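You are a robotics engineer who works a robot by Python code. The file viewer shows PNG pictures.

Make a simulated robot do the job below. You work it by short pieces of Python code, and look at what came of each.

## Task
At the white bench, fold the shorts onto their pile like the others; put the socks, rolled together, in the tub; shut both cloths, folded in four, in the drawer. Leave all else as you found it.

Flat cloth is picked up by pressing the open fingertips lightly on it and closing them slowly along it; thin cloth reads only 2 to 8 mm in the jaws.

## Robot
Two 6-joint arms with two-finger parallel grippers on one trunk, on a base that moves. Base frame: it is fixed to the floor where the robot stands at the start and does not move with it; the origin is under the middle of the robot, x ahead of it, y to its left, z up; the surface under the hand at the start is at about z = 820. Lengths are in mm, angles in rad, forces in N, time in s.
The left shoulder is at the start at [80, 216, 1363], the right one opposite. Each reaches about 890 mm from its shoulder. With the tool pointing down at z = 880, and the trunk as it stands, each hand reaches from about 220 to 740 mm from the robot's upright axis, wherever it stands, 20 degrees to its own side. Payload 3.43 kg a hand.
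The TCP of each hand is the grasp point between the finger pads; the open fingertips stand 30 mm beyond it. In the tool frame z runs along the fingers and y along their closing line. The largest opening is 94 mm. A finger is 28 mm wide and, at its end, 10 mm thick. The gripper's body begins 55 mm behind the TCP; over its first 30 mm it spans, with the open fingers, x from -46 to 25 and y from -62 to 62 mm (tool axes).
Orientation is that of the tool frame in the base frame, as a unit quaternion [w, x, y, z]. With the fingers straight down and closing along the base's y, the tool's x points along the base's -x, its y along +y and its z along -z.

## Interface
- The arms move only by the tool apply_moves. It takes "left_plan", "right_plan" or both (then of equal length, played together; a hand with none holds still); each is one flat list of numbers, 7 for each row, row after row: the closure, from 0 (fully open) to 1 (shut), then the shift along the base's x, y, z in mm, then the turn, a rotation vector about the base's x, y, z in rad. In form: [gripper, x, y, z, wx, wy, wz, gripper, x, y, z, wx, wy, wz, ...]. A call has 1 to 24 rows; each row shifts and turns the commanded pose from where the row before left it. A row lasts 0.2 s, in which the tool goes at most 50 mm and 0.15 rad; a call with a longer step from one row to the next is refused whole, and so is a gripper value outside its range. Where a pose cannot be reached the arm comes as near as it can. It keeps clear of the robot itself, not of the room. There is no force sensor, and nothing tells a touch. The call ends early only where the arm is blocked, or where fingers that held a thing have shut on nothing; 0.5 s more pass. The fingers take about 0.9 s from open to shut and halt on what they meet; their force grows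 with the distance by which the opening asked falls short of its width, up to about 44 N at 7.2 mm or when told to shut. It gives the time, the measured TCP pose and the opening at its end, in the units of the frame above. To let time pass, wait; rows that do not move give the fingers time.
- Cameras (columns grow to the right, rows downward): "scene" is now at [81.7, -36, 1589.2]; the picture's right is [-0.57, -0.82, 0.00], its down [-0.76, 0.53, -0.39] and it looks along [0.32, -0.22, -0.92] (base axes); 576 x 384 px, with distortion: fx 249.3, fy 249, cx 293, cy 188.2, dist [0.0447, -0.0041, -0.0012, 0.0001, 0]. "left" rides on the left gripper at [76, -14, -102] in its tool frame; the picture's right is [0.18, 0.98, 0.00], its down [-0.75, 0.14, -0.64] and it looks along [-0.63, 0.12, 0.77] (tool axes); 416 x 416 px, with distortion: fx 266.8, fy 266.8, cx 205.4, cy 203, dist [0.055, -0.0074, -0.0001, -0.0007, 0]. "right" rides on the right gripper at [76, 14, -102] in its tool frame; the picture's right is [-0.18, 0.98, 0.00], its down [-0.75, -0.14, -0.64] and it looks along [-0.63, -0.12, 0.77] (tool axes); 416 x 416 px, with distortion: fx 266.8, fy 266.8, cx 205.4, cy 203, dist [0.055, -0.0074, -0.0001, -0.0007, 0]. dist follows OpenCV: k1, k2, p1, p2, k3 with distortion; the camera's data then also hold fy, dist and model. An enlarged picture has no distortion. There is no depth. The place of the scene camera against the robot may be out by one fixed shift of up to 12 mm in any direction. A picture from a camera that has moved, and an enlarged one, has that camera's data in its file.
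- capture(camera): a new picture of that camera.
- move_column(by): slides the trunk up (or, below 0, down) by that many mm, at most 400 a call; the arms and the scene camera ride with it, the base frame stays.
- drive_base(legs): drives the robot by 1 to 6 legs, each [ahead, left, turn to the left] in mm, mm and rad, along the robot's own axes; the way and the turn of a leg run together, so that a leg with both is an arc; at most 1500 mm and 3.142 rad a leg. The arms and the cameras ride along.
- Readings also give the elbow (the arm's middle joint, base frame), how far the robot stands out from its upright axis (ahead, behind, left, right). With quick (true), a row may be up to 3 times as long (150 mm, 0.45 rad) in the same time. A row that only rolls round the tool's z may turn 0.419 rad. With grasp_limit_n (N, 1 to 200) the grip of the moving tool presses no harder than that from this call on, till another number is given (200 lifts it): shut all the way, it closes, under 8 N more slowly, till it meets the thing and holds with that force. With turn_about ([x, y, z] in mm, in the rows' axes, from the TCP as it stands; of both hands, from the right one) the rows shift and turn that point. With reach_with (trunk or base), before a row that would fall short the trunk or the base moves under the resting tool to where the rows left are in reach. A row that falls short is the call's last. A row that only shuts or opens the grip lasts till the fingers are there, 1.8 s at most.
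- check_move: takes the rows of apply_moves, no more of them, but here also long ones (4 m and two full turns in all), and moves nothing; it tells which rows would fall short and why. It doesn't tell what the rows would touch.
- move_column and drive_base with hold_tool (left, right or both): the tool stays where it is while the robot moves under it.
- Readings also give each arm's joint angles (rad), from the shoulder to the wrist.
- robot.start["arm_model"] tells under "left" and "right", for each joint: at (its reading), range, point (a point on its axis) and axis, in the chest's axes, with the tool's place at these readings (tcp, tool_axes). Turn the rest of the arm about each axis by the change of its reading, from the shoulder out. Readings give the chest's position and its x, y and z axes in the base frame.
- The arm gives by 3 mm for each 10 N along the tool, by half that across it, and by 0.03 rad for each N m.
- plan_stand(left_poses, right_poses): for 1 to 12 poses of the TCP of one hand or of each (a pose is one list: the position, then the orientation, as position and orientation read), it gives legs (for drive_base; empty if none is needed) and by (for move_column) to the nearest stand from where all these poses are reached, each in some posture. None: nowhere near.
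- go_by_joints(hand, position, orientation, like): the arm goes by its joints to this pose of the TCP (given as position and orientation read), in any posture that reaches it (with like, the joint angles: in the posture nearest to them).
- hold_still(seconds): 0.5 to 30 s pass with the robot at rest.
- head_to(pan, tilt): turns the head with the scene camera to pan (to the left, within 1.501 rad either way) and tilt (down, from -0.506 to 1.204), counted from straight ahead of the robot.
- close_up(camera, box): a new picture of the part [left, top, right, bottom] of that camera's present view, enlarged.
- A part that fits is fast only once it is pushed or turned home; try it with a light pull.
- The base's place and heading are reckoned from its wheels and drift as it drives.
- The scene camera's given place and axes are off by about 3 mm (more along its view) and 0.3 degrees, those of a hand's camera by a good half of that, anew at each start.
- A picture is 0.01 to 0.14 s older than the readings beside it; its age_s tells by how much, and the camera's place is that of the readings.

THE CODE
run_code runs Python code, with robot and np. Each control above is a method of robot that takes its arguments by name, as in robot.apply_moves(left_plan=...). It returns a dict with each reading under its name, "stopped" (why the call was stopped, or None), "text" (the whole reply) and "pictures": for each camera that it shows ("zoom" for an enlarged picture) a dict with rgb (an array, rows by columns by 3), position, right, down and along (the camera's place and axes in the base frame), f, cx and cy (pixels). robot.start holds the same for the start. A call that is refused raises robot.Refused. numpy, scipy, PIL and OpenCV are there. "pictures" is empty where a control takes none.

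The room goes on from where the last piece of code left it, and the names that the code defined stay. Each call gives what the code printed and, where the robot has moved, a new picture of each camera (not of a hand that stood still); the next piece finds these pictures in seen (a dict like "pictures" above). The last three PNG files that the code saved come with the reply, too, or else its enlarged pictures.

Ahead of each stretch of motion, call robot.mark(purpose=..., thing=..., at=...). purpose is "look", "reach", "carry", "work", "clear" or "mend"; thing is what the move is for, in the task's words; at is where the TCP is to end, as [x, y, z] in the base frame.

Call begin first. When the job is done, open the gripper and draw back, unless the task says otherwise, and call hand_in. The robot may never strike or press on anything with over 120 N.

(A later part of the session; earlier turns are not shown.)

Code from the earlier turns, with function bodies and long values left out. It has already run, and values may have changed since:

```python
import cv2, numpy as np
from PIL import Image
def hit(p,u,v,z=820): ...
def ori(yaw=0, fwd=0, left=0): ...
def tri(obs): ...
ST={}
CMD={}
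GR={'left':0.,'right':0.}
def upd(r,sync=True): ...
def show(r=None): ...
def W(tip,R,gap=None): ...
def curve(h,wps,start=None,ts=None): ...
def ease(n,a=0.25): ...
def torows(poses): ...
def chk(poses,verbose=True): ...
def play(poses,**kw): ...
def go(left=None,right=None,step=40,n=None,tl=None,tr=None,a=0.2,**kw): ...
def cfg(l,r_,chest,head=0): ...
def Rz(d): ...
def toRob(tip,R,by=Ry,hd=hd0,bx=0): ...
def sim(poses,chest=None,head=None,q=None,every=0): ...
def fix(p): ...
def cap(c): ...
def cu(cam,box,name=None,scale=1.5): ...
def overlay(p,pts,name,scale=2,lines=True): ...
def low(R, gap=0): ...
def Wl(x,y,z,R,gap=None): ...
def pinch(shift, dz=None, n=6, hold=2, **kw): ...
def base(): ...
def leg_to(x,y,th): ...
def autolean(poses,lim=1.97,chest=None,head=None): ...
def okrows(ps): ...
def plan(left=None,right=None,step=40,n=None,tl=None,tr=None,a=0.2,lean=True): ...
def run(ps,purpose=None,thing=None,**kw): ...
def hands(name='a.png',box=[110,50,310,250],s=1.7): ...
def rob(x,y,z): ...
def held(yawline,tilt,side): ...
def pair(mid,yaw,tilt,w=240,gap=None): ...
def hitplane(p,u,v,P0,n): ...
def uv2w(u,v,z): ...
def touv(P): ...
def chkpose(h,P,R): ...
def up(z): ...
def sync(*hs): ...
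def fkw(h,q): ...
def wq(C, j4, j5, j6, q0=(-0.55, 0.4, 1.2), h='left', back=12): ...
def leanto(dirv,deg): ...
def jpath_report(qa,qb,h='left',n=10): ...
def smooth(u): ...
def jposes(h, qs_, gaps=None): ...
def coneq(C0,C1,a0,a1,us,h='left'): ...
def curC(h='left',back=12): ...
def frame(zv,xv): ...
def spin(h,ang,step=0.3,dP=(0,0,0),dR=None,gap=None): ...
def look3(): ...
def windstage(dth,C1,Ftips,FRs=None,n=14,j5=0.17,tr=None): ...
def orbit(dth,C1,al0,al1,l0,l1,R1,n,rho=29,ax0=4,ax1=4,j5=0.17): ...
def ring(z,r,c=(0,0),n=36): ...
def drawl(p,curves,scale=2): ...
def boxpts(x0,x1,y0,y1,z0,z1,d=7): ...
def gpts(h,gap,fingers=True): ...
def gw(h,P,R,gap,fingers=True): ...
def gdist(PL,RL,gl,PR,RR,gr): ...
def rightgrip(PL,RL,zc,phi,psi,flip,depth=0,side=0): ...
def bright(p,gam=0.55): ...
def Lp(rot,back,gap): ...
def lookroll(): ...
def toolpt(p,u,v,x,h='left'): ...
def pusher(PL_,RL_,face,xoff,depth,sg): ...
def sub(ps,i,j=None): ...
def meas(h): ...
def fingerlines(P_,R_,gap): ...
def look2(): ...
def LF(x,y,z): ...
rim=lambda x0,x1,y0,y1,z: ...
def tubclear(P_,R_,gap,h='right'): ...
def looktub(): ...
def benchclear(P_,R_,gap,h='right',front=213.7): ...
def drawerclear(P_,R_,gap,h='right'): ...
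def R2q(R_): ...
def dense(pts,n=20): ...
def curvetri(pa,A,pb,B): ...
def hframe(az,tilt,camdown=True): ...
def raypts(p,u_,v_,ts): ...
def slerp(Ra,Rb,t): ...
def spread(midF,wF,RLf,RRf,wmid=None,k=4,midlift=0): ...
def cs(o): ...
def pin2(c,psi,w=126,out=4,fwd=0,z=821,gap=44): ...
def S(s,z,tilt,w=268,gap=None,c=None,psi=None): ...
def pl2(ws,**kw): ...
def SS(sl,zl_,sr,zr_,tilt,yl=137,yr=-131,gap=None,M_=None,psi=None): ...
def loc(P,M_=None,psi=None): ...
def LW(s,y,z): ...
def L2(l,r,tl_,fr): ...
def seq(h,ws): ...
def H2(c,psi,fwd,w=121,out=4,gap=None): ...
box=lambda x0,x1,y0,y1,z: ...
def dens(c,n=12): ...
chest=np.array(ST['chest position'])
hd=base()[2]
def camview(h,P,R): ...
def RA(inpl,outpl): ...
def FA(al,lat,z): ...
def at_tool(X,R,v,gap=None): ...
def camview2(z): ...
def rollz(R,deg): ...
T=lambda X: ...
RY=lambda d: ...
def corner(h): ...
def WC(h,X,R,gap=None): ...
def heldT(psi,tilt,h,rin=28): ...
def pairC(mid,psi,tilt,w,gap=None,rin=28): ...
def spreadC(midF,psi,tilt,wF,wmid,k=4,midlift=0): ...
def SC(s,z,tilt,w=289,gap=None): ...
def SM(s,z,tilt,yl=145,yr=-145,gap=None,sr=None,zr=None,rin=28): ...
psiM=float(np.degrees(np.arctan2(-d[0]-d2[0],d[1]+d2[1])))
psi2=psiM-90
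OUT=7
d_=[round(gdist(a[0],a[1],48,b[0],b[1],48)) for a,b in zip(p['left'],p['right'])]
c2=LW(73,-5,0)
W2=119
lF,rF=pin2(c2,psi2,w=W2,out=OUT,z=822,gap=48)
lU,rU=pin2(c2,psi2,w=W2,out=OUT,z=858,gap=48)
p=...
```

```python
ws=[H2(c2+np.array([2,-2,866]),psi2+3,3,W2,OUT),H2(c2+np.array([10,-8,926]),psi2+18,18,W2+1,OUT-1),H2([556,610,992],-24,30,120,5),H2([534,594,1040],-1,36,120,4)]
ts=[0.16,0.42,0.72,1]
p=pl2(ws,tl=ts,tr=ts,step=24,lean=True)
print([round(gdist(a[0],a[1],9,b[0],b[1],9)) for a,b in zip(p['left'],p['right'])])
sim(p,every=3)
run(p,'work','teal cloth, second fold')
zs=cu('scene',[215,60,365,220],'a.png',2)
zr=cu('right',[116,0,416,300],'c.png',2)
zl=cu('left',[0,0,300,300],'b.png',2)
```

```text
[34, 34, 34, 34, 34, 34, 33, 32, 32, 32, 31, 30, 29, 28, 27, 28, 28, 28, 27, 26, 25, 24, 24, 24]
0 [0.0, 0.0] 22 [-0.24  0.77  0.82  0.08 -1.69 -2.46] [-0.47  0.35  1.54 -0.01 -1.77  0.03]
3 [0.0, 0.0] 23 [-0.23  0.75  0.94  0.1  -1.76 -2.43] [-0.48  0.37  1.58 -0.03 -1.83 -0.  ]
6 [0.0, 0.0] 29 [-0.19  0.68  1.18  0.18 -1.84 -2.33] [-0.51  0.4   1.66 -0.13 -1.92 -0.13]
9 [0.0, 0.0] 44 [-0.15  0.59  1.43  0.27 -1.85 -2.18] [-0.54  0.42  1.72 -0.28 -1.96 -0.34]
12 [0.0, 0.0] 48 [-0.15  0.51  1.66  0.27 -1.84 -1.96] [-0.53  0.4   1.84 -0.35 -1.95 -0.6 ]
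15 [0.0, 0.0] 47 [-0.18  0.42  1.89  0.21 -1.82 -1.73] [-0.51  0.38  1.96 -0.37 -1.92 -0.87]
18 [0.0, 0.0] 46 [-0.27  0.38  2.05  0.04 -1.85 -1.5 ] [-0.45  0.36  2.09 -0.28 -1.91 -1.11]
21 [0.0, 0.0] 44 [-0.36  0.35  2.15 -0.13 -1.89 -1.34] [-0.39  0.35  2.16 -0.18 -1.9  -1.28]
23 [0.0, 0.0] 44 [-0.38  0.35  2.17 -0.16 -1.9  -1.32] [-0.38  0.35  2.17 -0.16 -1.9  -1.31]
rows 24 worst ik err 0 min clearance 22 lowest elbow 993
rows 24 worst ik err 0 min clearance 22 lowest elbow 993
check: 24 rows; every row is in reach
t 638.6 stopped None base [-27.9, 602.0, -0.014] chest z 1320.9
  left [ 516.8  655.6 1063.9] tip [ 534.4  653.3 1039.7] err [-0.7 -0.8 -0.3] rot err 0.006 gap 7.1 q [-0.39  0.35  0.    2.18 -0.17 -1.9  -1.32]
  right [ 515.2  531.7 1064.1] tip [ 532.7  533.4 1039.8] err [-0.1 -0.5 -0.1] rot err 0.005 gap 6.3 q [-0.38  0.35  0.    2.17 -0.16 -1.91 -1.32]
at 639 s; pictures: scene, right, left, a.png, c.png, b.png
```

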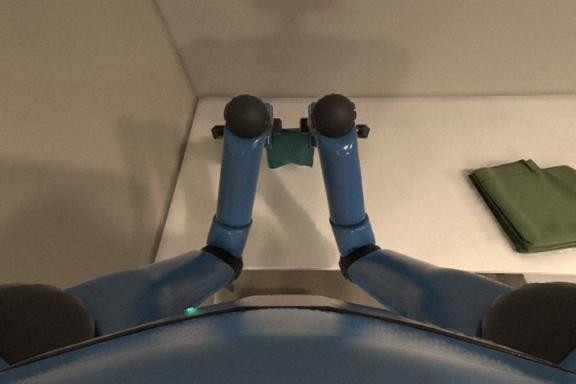

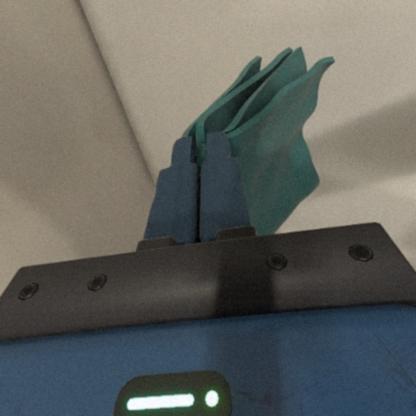

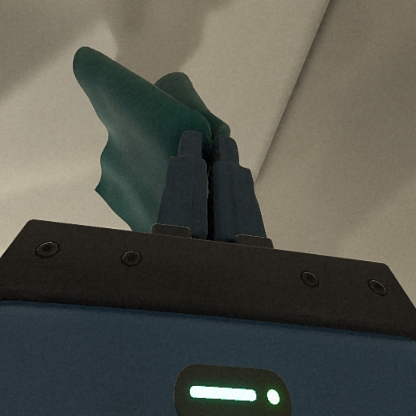

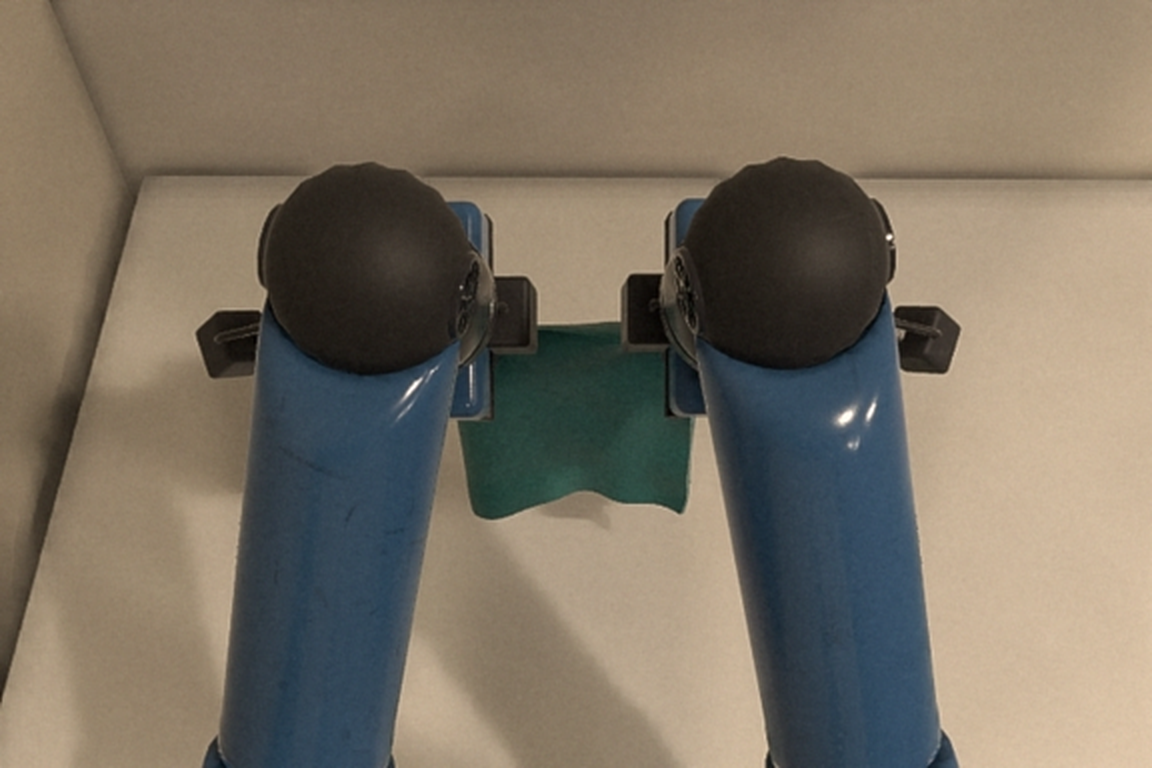

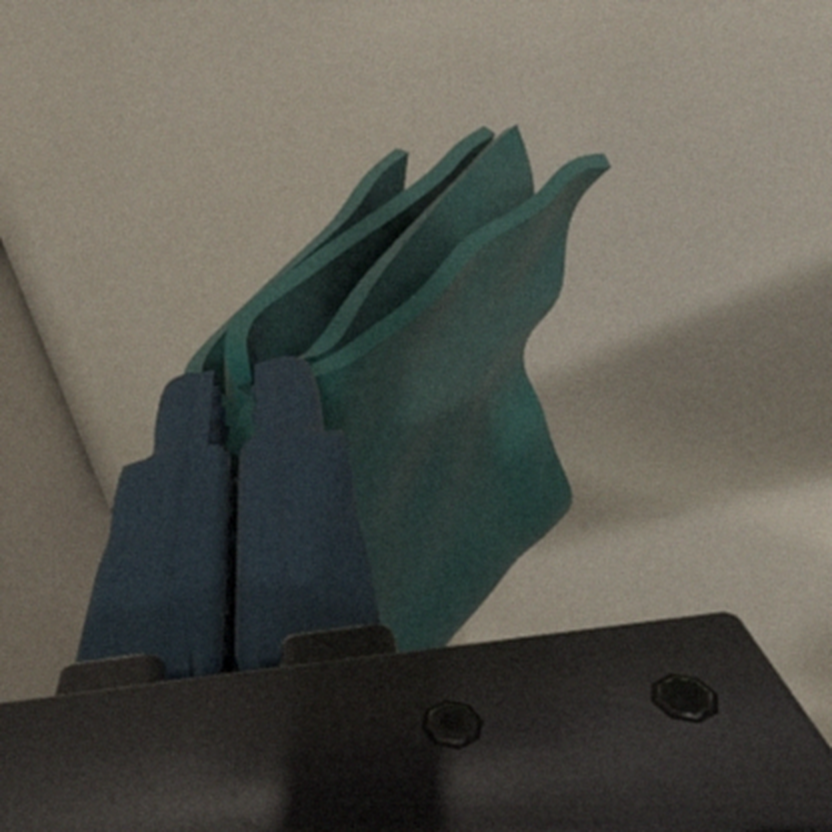

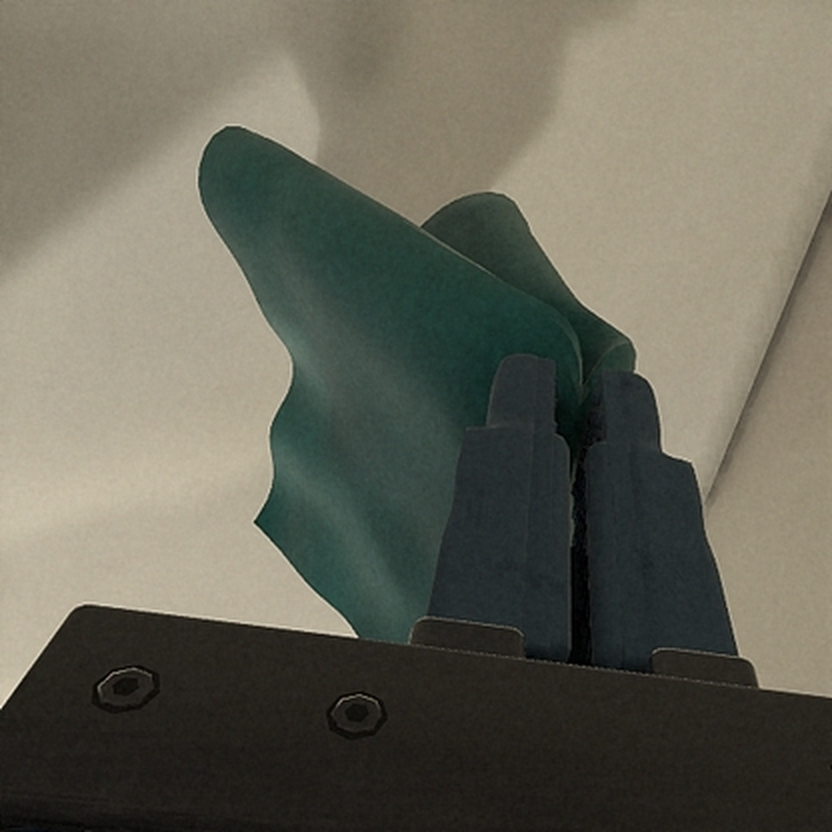

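```python
robot.mark(purpose='carry',thing='teal cloth to the drawer',at=[186,-310,1064])
r=robot.drive_base(legs=[[-295,-270,0],[-22,-585,0]]); upd(r); show()
chest=np.array(ST['chest position']); hd=base()[2]
zs=cu('scene',[150,100,430,290],'a.png',2)
zr=cu('right',[116,0,416,300],'c.png',2)
```

```text
t 645.5 stopped None base [-366.2, -252.9, -0.018] chest z 1320.9
  left [ 183.2 -201.3 1063.7] tip [ 200.8 -203.6 1039.5] err [0. 0. 0.] rot err 0.0 gap 7.1 q [-0.38  0.35  0.    2.18 -0.17 -1.9  -1.32]
  right [ 181.2 -325.4 1063.8] tip [ 198.7 -323.7 1039.5] err [0. 0. 0.] rot err 0.0 gap 6.3 q [-0.39  0.35  0.    2.17 -0.17 -1.91 -1.32]
at 646 s; pictures: scene, right, left, a.png, c.png
```

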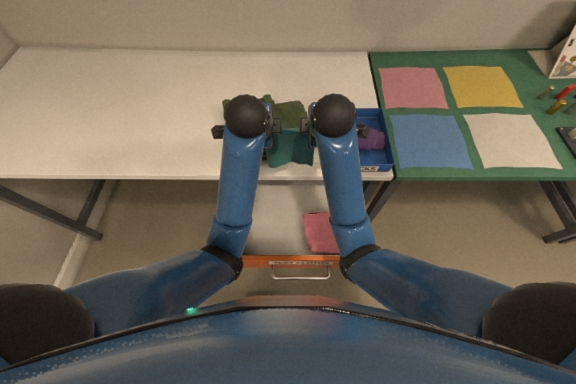

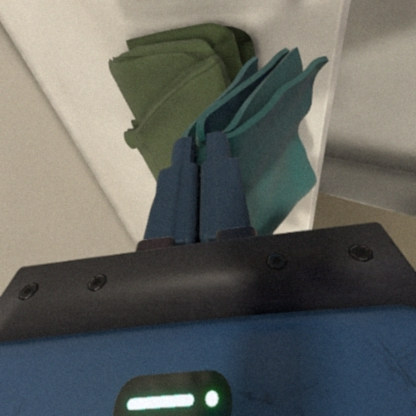

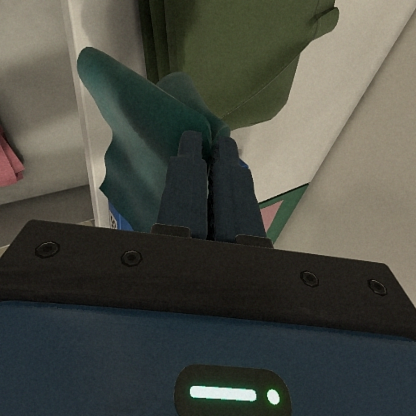

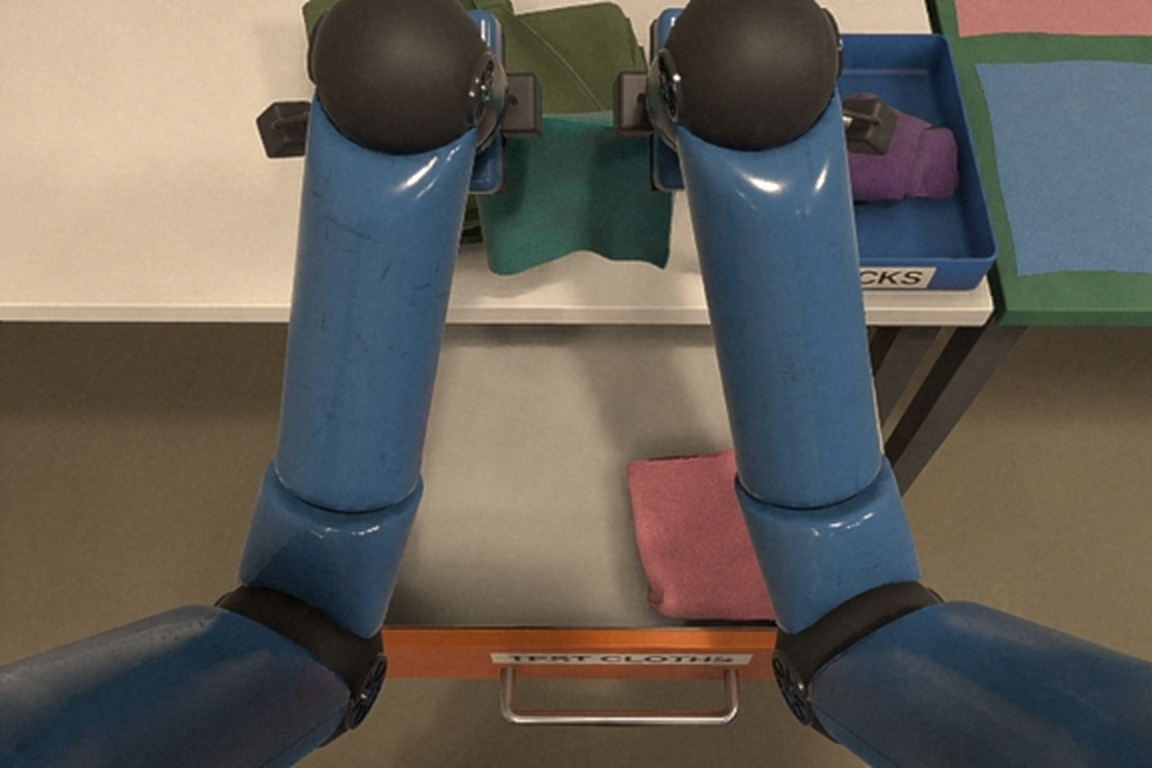

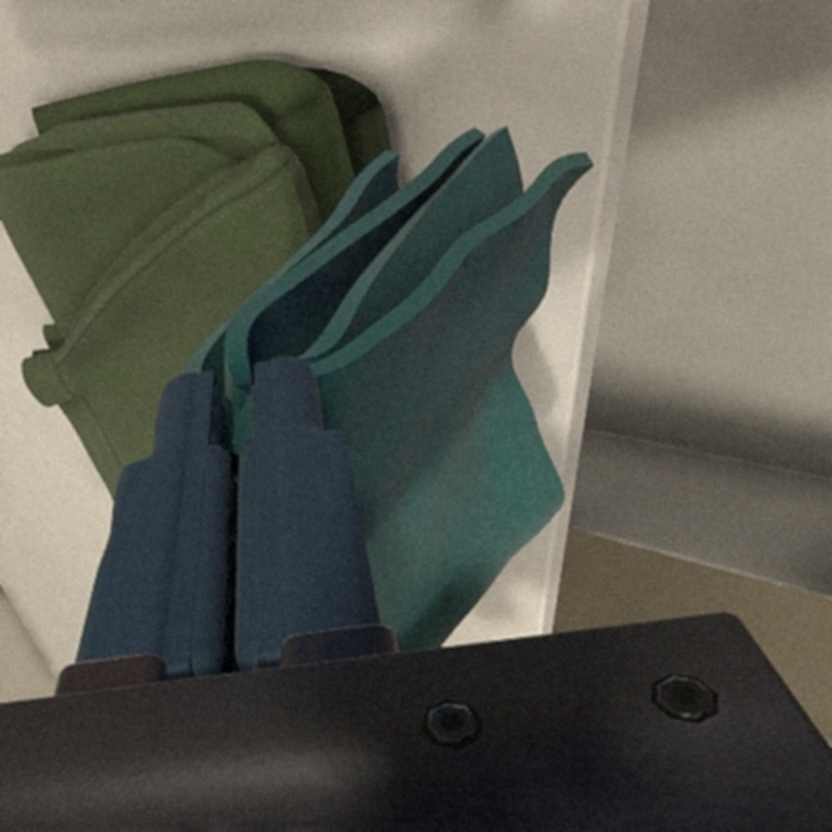

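```python
for n_,u,v,z in(('bench top edge L',100,304,820),('bench top edge M',560,307,820),('bench top edge R',900,311,820),('front in L',390,627,787),('front in R',760,628,787),('handle L',506,719,718),('handle R',733,720,718),('handle mid',620,721,718),('pink far left',628,463,712),('pink near left',650,605,712)): print(n_,hit(zs,u/2,v/2,z).round(1))
print('left wall top',[hit(zr,u/2,v/2,785).round() for u,v in((580,530),(700,560),(828,593))],'floor',[hit(zr,u/2,v/2,690).round() for u,v in((595,432),(828,476))])
print('corner',tri([(zs,666/2,268/2),(zr,590/2,160/2)]),'tube',tri([(zs,497/2,274/2),(zr,563/2,495/2)]))
```

```text
bench top edge L [205.2 143.6 820. ]
bench top edge M [ 194.1 -249.9  820. ]
bench top edge R [ 184.1 -539.7  820. ]
front in L [ -67.8 -119.2  787. ]
front in R [ -74.3 -397.7  787. ]
handle L [-123.5 -202.8  718. ]
handle R [-127.9 -381.   718. ]
handle mid [-126.8 -292.3  718. ]
pink far left [  95.6 -307.8  712. ]
pink near left [ -33.7 -321.   712. ]
left wall top [array([196., -84., 785.]), array([133., -84., 785.]), array([ 76., -84., 785.])] floor [array([218., -85., 690.]), array([ 89., -84., 690.])]
corner (array([ 173.69409025, -331.87166802,  908.38710324]), [2.339882701108673, 2.3398827011085532]) tube (array([ 177.36629131, -202.32702766,  895.28978281]), [0.14212031059866856, 0.14212031059866922])
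at 646 s; pictures: none, as the robot has not moved
```

```python
yP=-194; ps_i=-1.4
ws=[H2([146,-245,1015],ps_i,34,120),H2([120,-215,960],ps_i,30,120),H2([128,-197,900],ps_i,26,120),H2([160,yP,855],ps_i,25,120),H2([165,yP,822],ps_i,25,120)]
p=pl2(ws,step=26)
run(p,'carry','teal cloth into the drawer')
zr=cu('right',[116,0,416,300],'c.png',2)
zl=cu('left',[0,0,300,300],'b.png',2)
```

```text
rows 14 worst ik err 0 min clearance 43 lowest elbow 959
check: 14 rows; every row is in reach
t 650.0 stopped None base [-366.3, -253.1, -0.018] chest z 1320.9
  left [ 152.9 -132.8  849.2] tip [ 165.5 -135.3  822.1] err [-1.  -1.2  0.1] rot err 0.005 gap 7.1 q [-0.2   0.02  0.    1.91 -0.01 -1.48 -1.39]
  right [ 150.5 -257.   850. ] tip [ 163.3 -255.2  822.9] err [-0.3 -1.2  0.9] rot err 0.003 gap 6.1 q [-0.54  0.16  0.    1.74 -0.16 -1.48 -1.06]
at 651 s; pictures: scene, right, left, c.png, b.png
```

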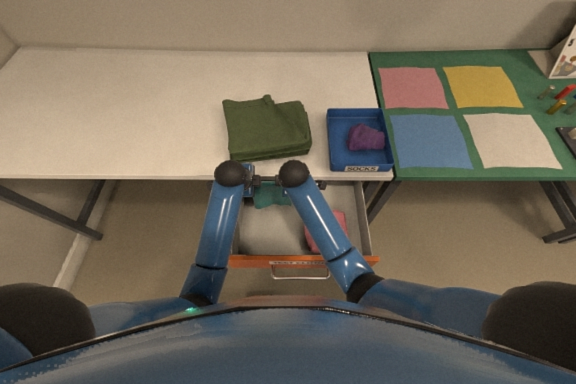

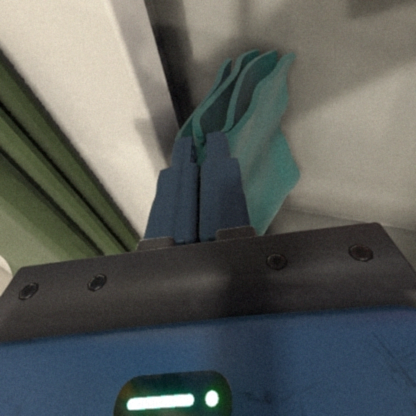

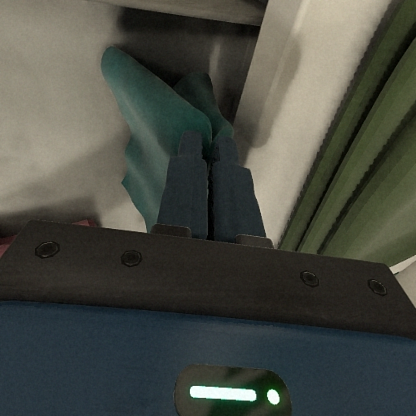

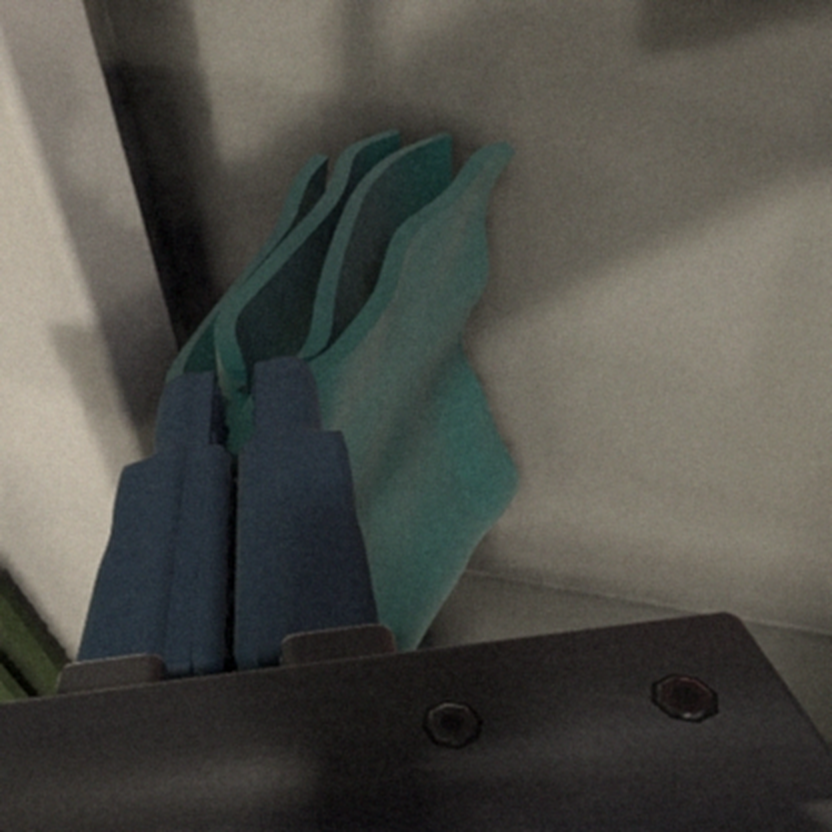

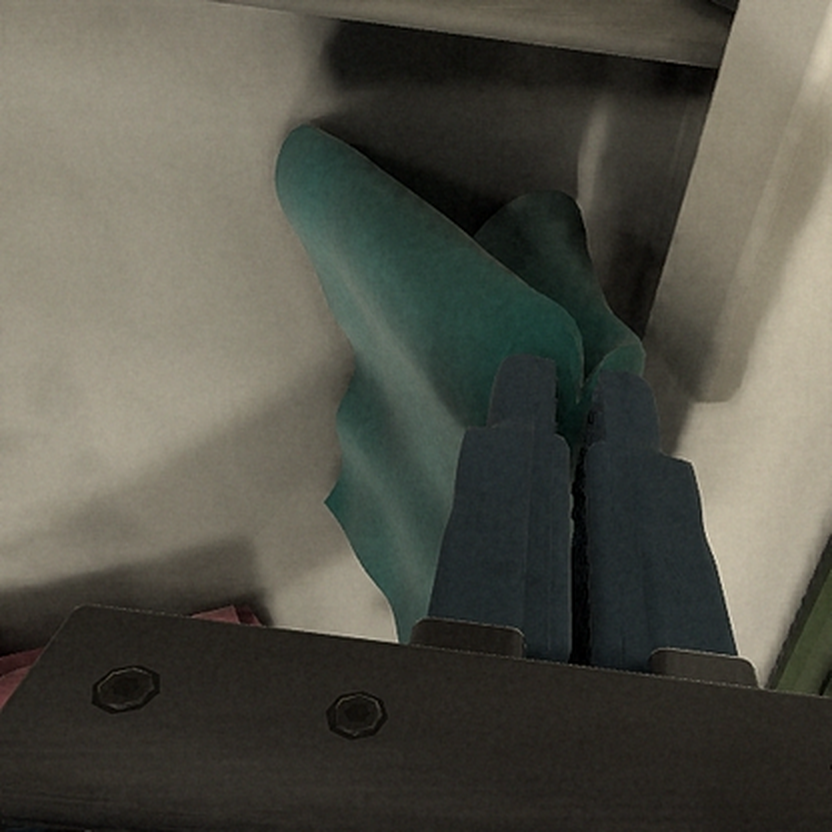

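```python
ws=[H2([125,yP,823],ps_i,23,120),H2([84,yP,806],ps_i,19,120),H2([52,yP,775],ps_i,15,120)]
p=pl2(ws,step=18)
run(p,'carry','teal cloth into the drawer')
zr=cu('right',[70,20,330,280],'c.png',2)
zl=cu('left',[90,20,350,280],'b.png',2)
```

```text
rows 9 worst ik err 0 min clearance 44 lowest elbow 957
check: 9 rows; every row is in reach
t 653.3 stopped None base [-366.3, -253.1, -0.018] chest z 1320.9
  left [  45.  -132.7  804.4] tip [  52.7 -135.1  775.5] err [-0.8 -1.   0.5] rot err 0.004 gap 6.9 q [-0.25 -0.2   0.    2.02  0.   -1.55 -1.33]
  right [  42.2 -257.1  804.4] tip [  50.  -255.1  775.5] err [-0.5 -1.2  0.5] rot err 0.005 gap 5.9 q [-0.65 -0.03  0.    1.86 -0.1  -1.57 -0.94]
at 653 s; pictures: scene, right, left, c.png, b.png
```

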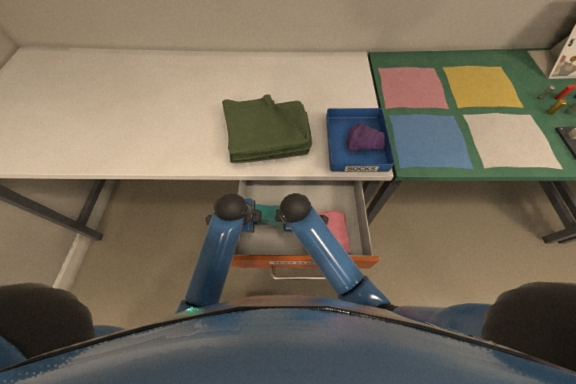

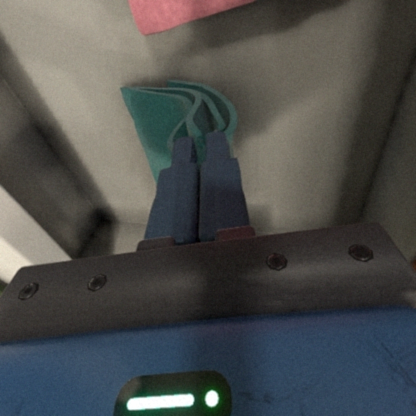

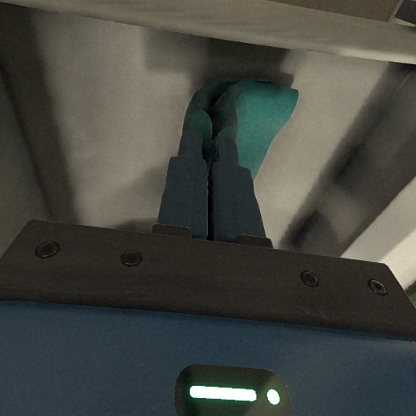

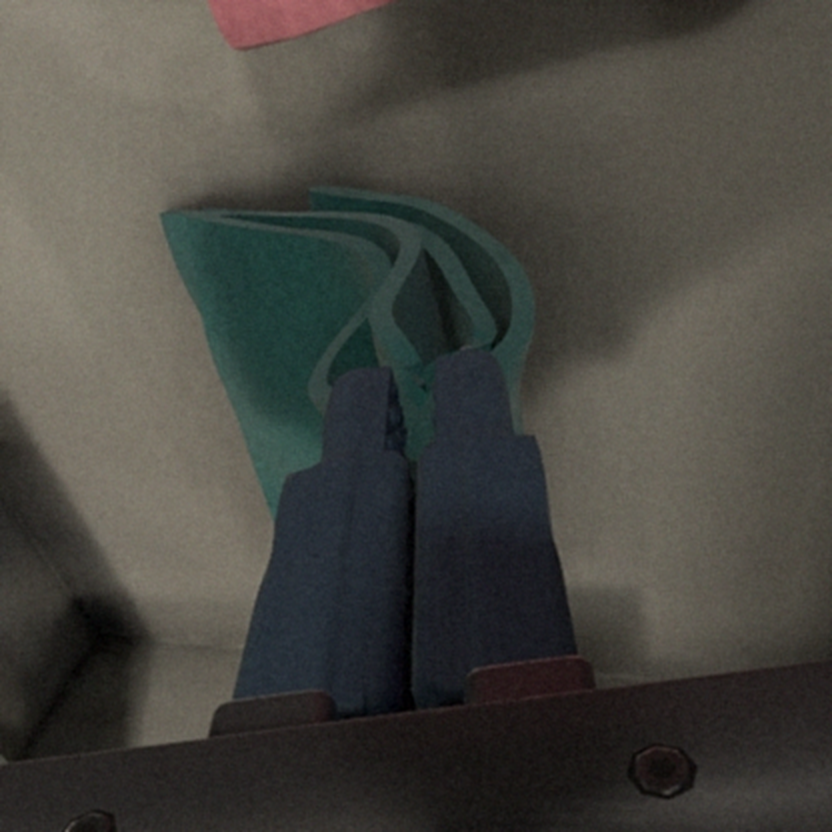

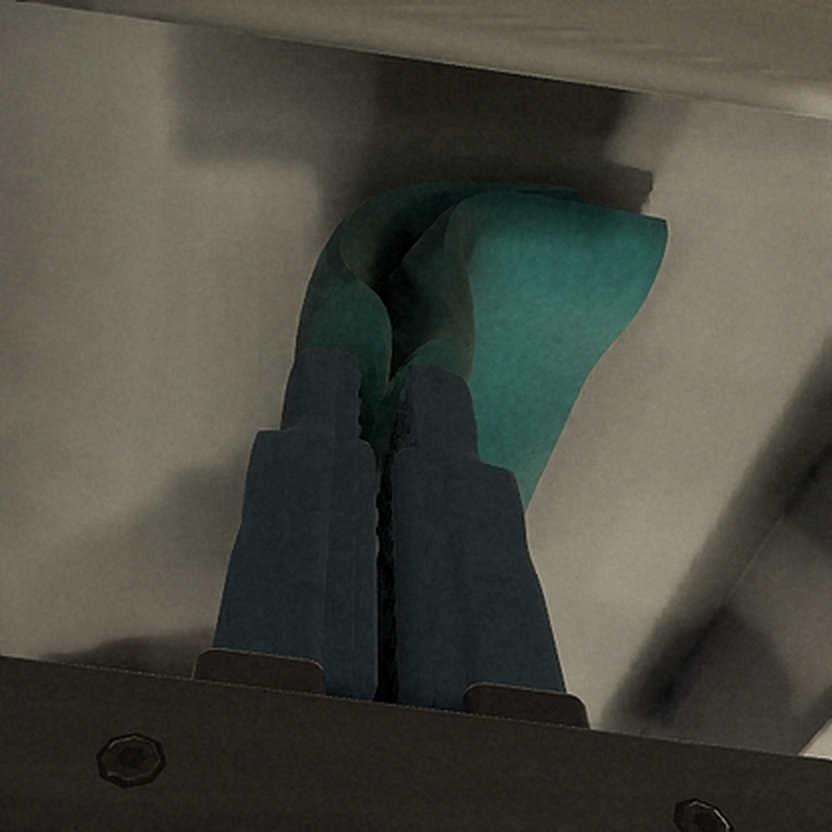

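```python
print('A',hit(zr,312/2,190/2,692).round(),'top corner',hit(zr,163/2,214/2,700).round(),hit(zr,163/2,214/2,706).round(),'2nd',hit(zr,185/2,212/2,698).round())
print('left: top end',hit(zl,667/2,221/2,708).round(),'bottom end',hit(zl,585/2,192/2,695).round())
z2=cu('right',[105,65,255,165],'c.png',2)
z3=cu('scene',[235,185,305,240],'a.png',2)
Image.fromarray(bright(z2,0.6) if not isinstance(bright(z2,0.6),dict) else bright(z2,0.6)['rgb']).resize((832,832),Image.LANCZOS).save('c.png')
```

```text
A [  99. -269.  692.] top corner [ 137. -271.  700.] [ 133. -273.  706.] 2nd [ 132. -270.  698.]
left: top end [ 143. -121.  708.] bottom end [ 126. -121.  695.]
at 653 s; pictures: a.png, c.png
```

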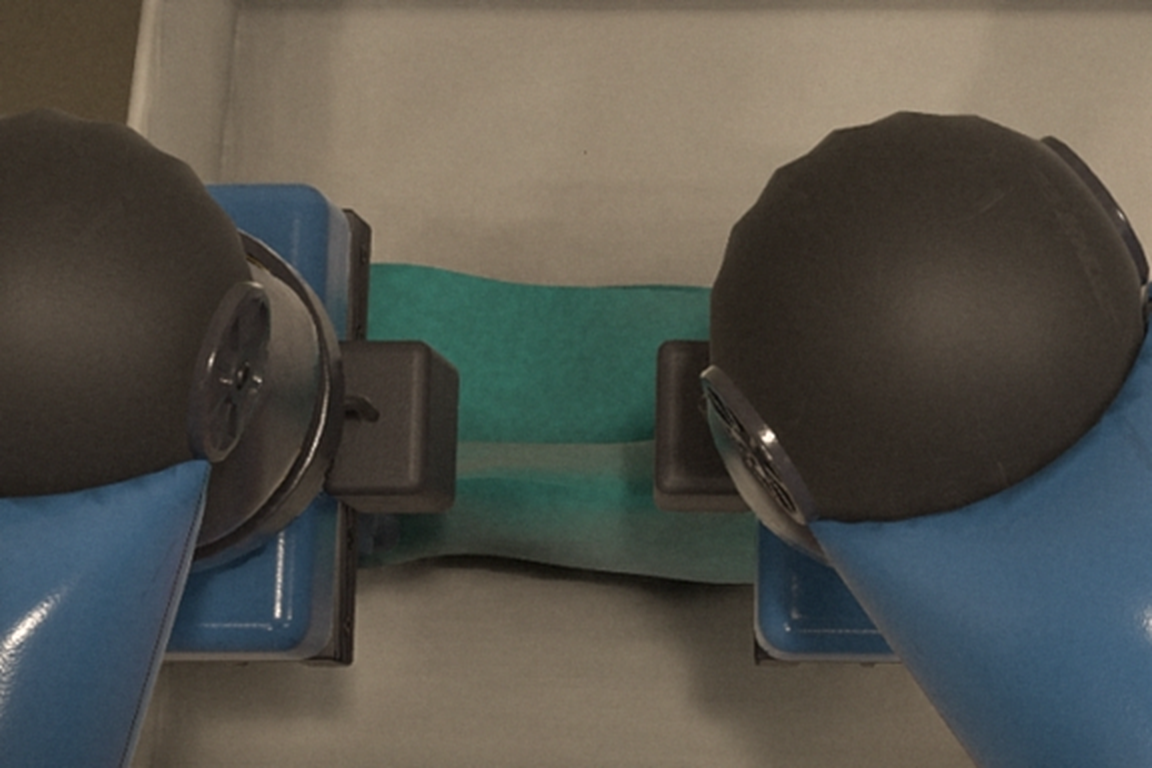

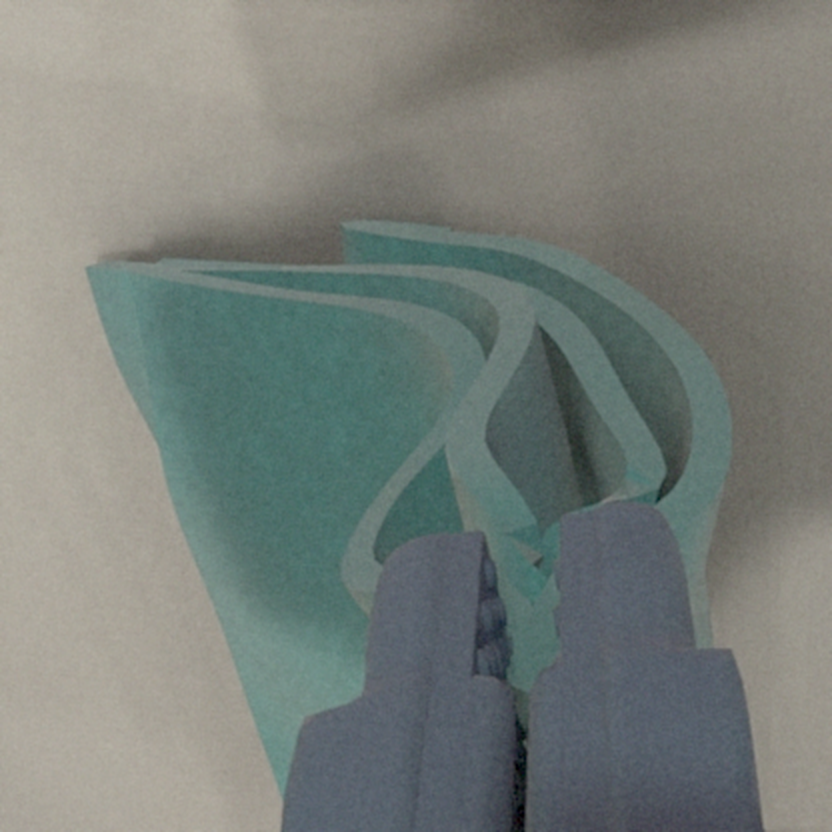

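```python
ws=[H2([20,yP,748],ps_i,9,120),H2([-4,yP,730],ps_i,3,120),H2([-20,yP,720],ps_i,0,120)]
p=pl2(ws,step=16)
def drawer_clear(p):
    o=1e9
    for h in p:
        for a in p[h]:
            G=gw(h,a[0],a[1],(1-a[2])*94+6)
            dx=np.maximum(np.maximum(G[:,0]+69,-90-G[:,0]),0); dz=np.maximum(G[:,2]-788,0); o=min(o,np.hypot(dx,dz).min())
            dy=np.maximum(np.maximum(-84-G[:,1],G[:,1]+72),0); dz=np.maximum(G[:,2]-786,0); o=min(o,np.hypot(dy,dz).min())
    return round(o,1)
print(drawer_clear(p)); assert drawer_clear(p)>8
run(p,'carry','teal cloth into the drawer')
zr=cu('right',[0,40,300,340],'c.png',2)
zl=cu('left',[116,20,416,320],'b.png',2)
```

```text
15.0
rows 8 worst ik err 0 min clearance 44 lowest elbow 957
check: 8 rows; every row is in reach
t 655.3 stopped None base [-366.3, -253.1, -0.018] chest z 1320.9
  left [ -19.7 -132.5  749.9] tip [ -19.7 -134.7  720. ] err [-1.2 -0.6 -0. ] rot err 0.005 gap 6.7 q [-0.27 -0.24  0.    1.9   0.07 -1.65 -1.3 ]
  right [ -22.2 -256.8  750.7] tip [ -22.  -254.6  720.8] err [-0.7 -0.7  0.8] rot err 0.005 gap 5.7 q [-0.67 -0.07  0.    1.75  0.05 -1.63 -0.89]
at 655 s; pictures: scene, right, left, c.png, b.png
```

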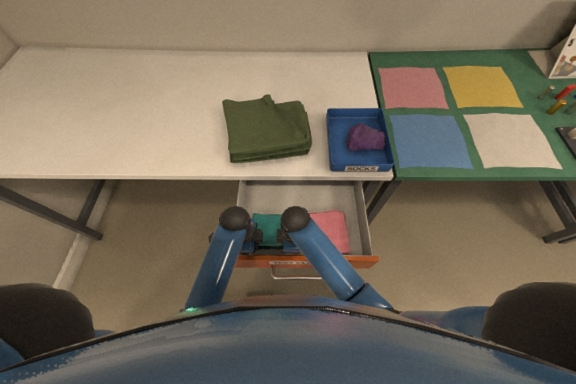

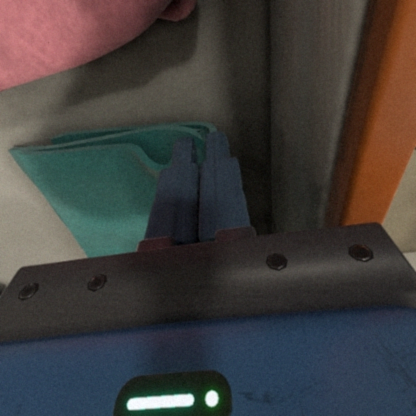

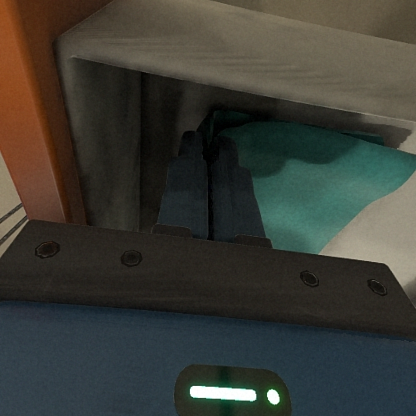

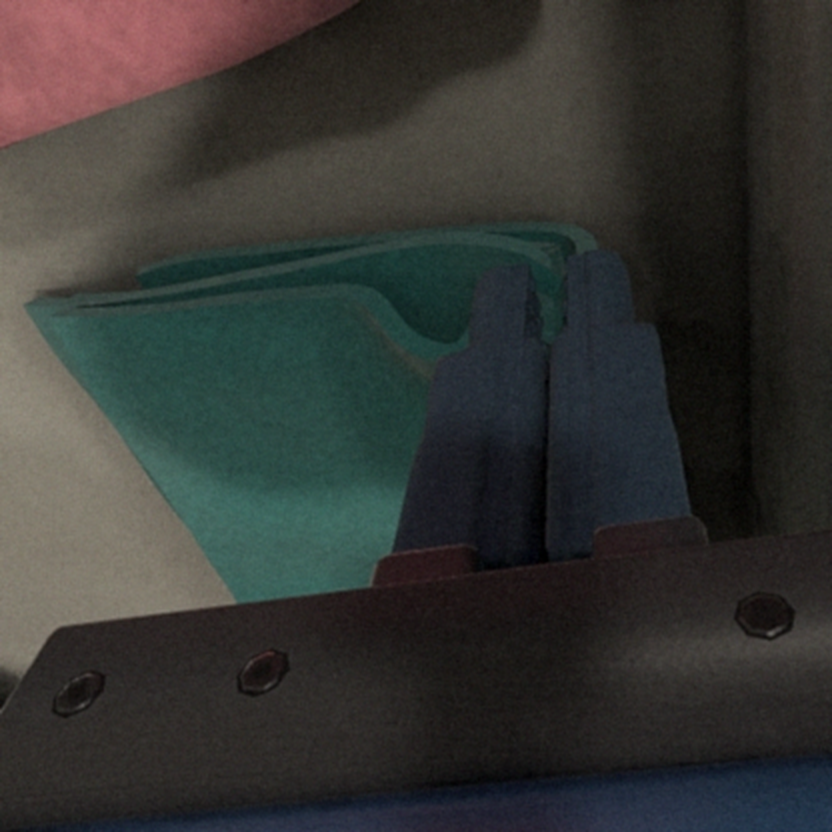

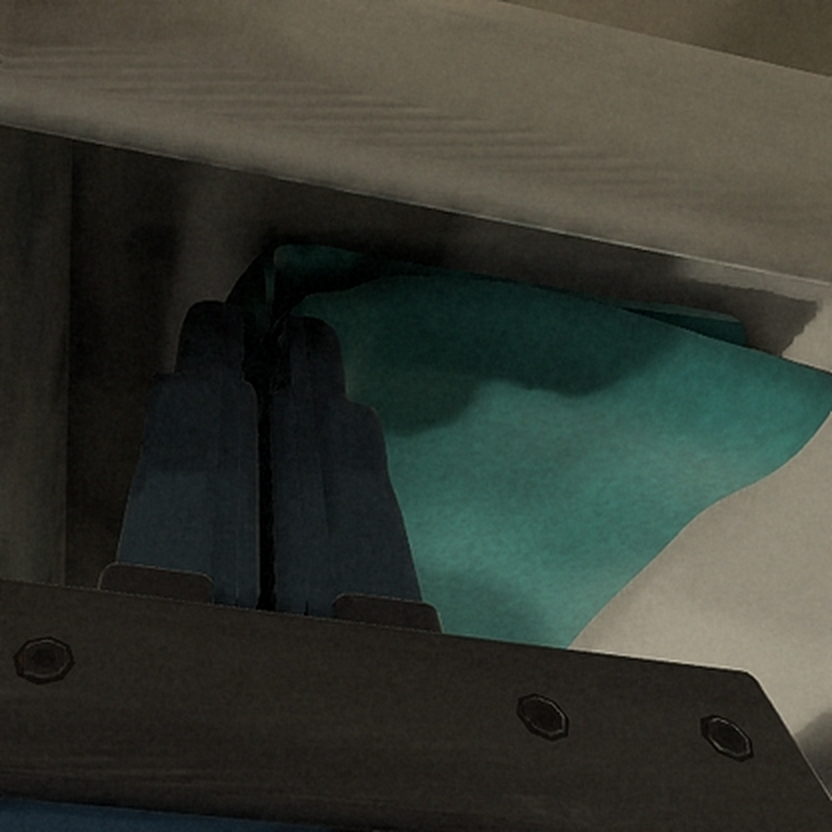

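```python
print('A',hit(zr,140/2,270/2,692).round(),'top corner',hit(zr,25/2,303/2,700).round(),hit(zr,25/2,303/2,706).round(),'2nd',hit(zr,58/2,297/2,699).round())
print('left: top end',hit(zl,835/2,378/2,708).round(),hit(zl,835/2,378/2,715).round(),'bottom end',hit(zl,740/2,320/2,695).round())
z2=cu('right',[0,110,100,210],None,2); Image.fromarray(bright(z2,0.6) if not isinstance(bright(z2,0.6),dict) else bright(z2,0.6)['rgb']).resize((832,832),Image.LANCZOS).save('c.png')
```

```text
A [  74. -271.  692.] top corner [  99. -273.  700.] [  93. -275.  706.] 2nd [  91. -272.  699.]
left: top end [ 106. -122.  708.] [  99. -118.  715.] bottom end [  88. -118.  695.]
at 655 s; pictures: c.png
```

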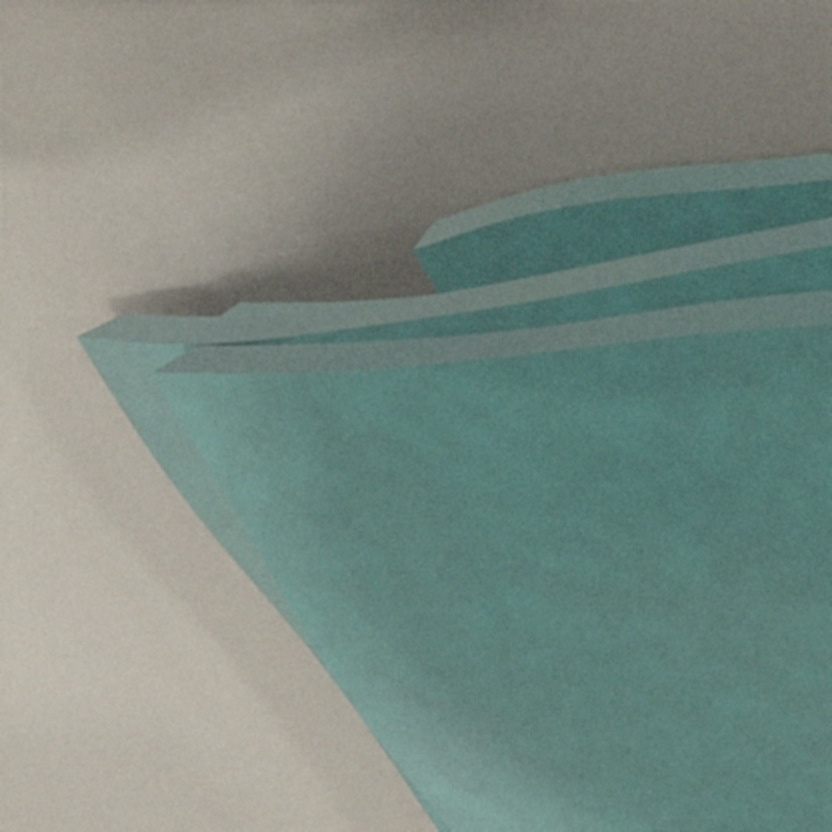

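```python
ws=[H2([-21,yP,721],ps_i,0,120,gap=15),H2([-24,yP,724],ps_i,0,120,gap=28),H2([-26,yP,729],ps_i,0,120,gap=37),H2([-26,yP,741],ps_i,0,120,gap=40)]
p={'left':seq('left',[w[0] for w in ws]),'right':seq('right',[w[1] for w in ws])}
sv=dict(CMD); svg=dict(GR)
for h in p: CMD[h]=p[h][-1][:2]; GR[h]=p[h][-1][2]
wl=[H2([-14,yP,805],ps_i,6,126,gap=40)[0],W([20,-60,890],ori(-90,20),40),W([50,-20,940],ori(-90,28),40)]
wr=[H2([-14,yP,805],ps_i,6,126,gap=40)[1],W([-5,-340,860],ori(90,18),40),W([-10,-440,885],ori(90,24),40)]
p2=plan(left=wl,right=wr,step=45,lean=False)
CMD.update(sv); GR.update(svg)
p={h:p[h]+p2[h] for h in p}
print(drawer_clear(p)); assert drawer_clear(p)>5
run(p,'clear','teal cloth in the drawer')
zs=cu('scene',[215,165,385,285],'a.png',2)
```

```text
1.1
Traceback (most recent call last):
  File "code284", line 11, in <module>
    print(drawer_clear(p)); assert drawer_clear(p)>5
                                   ^^^^^^^^^^^^^^^^^
AssertionError
at 655 s; pictures: none, as the robot has not moved
```

```python
for h in p: print(h,[drawer_clear({h:[a]}) for a in p[h]])
print([np.round(a[0]+30*a[1][:,2]).astype(int).tolist() for a in p['left']])
```

```text
left [np.float64(16.0), np.float64(12.2), np.float64(5.7), np.float64(4.2), np.float64(5.5), np.float64(19.4), np.float64(40.7), np.float64(57.4), np.float64(82.6), np.float64(108.8), np.float64(134.3), np.float64(143.6)]
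right [np.float64(16.0), np.float64(9.1), np.float64(2.6), np.float64(1.1), np.float64(3.3), np.float64(18.2), np.float64(38.4), np.float64(59.2), np.float64(72.8), np.float64(82.7), np.float64(87.8), np.float64(88.4)]
[[-20, -134, 721], [-23, -134, 724], [-25, -134, 729], [-25, -134, 741], [-23, -134, 754], [-16, -132, 789], [-8, -125, 822], [3, -101, 851], [15, -70, 879], [29, -46, 907], [44, -27, 931], [50, -20, 940]]
at 655 s; pictures: none, as the robot has not moved
```

```python
ws=[H2([-20,yP,721],ps_i,0,120,gap=14),H2([-20,yP,724],ps_i,0,120,gap=25),H2([-20,yP,730],ps_i,0,120,gap=31),H2([-19,yP,742],ps_i,0,120,gap=32)]
p={'left':seq('left',[w[0] for w in ws]),'right':seq('right',[w[1] for w in ws])}
sv=dict(CMD); svg=dict(GR)
for h in p: CMD[h]=p[h][-1][:2]; GR[h]=p[h][-1][2]
wl=[H2([-8,yP,805],ps_i,4,126,gap=33)[0],W([20,-60,890],ori(-90,20),40),W([50,-20,940],ori(-90,28),40)]
wr=[H2([-8,yP,805],ps_i,4,126,gap=33)[1],W([-5,-340,860],ori(90,18),34),W([-10,-440,885],ori(90,24),34)]
p2=plan(left=wl,right=wr,step=45,lean=False)
CMD.update(sv); GR.update(svg)
p={h:p[h]+p2[h] for h in p}
print(drawer_clear(p)); assert drawer_clear(p)>8
run(p,'clear','teal cloth in the drawer')
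zs=cu('scene',[215,165,385,285],'a.png',2)
```

```text
11.6
rows 12 worst ik err 0 min clearance 44 lowest elbow 957
check: 12 rows; every row is in reach
t 658.8 stopped None base [-366.3, -253.1, -0.018] chest z 1320.9
  left [ 35.  -20.6 967.1] tip [ 49.1 -20.6 940.6] err [-0.9 -0.6  0.6] rot err 0.006 gap 38.6 q [ 0.11 -0.21  0.    2.53  0.04 -1.83 -1.64]
  right [ -22.8 -441.1  912.4] tip [ -10.6 -440.9  885. ] err [-0.6 -1.1 -0. ] rot err 0.006 gap 33.6 q [-0.18 -0.41  0.    2.5  -0.06 -1.68 -1.43]
at 659 s; pictures: scene, right, left, a.png
```

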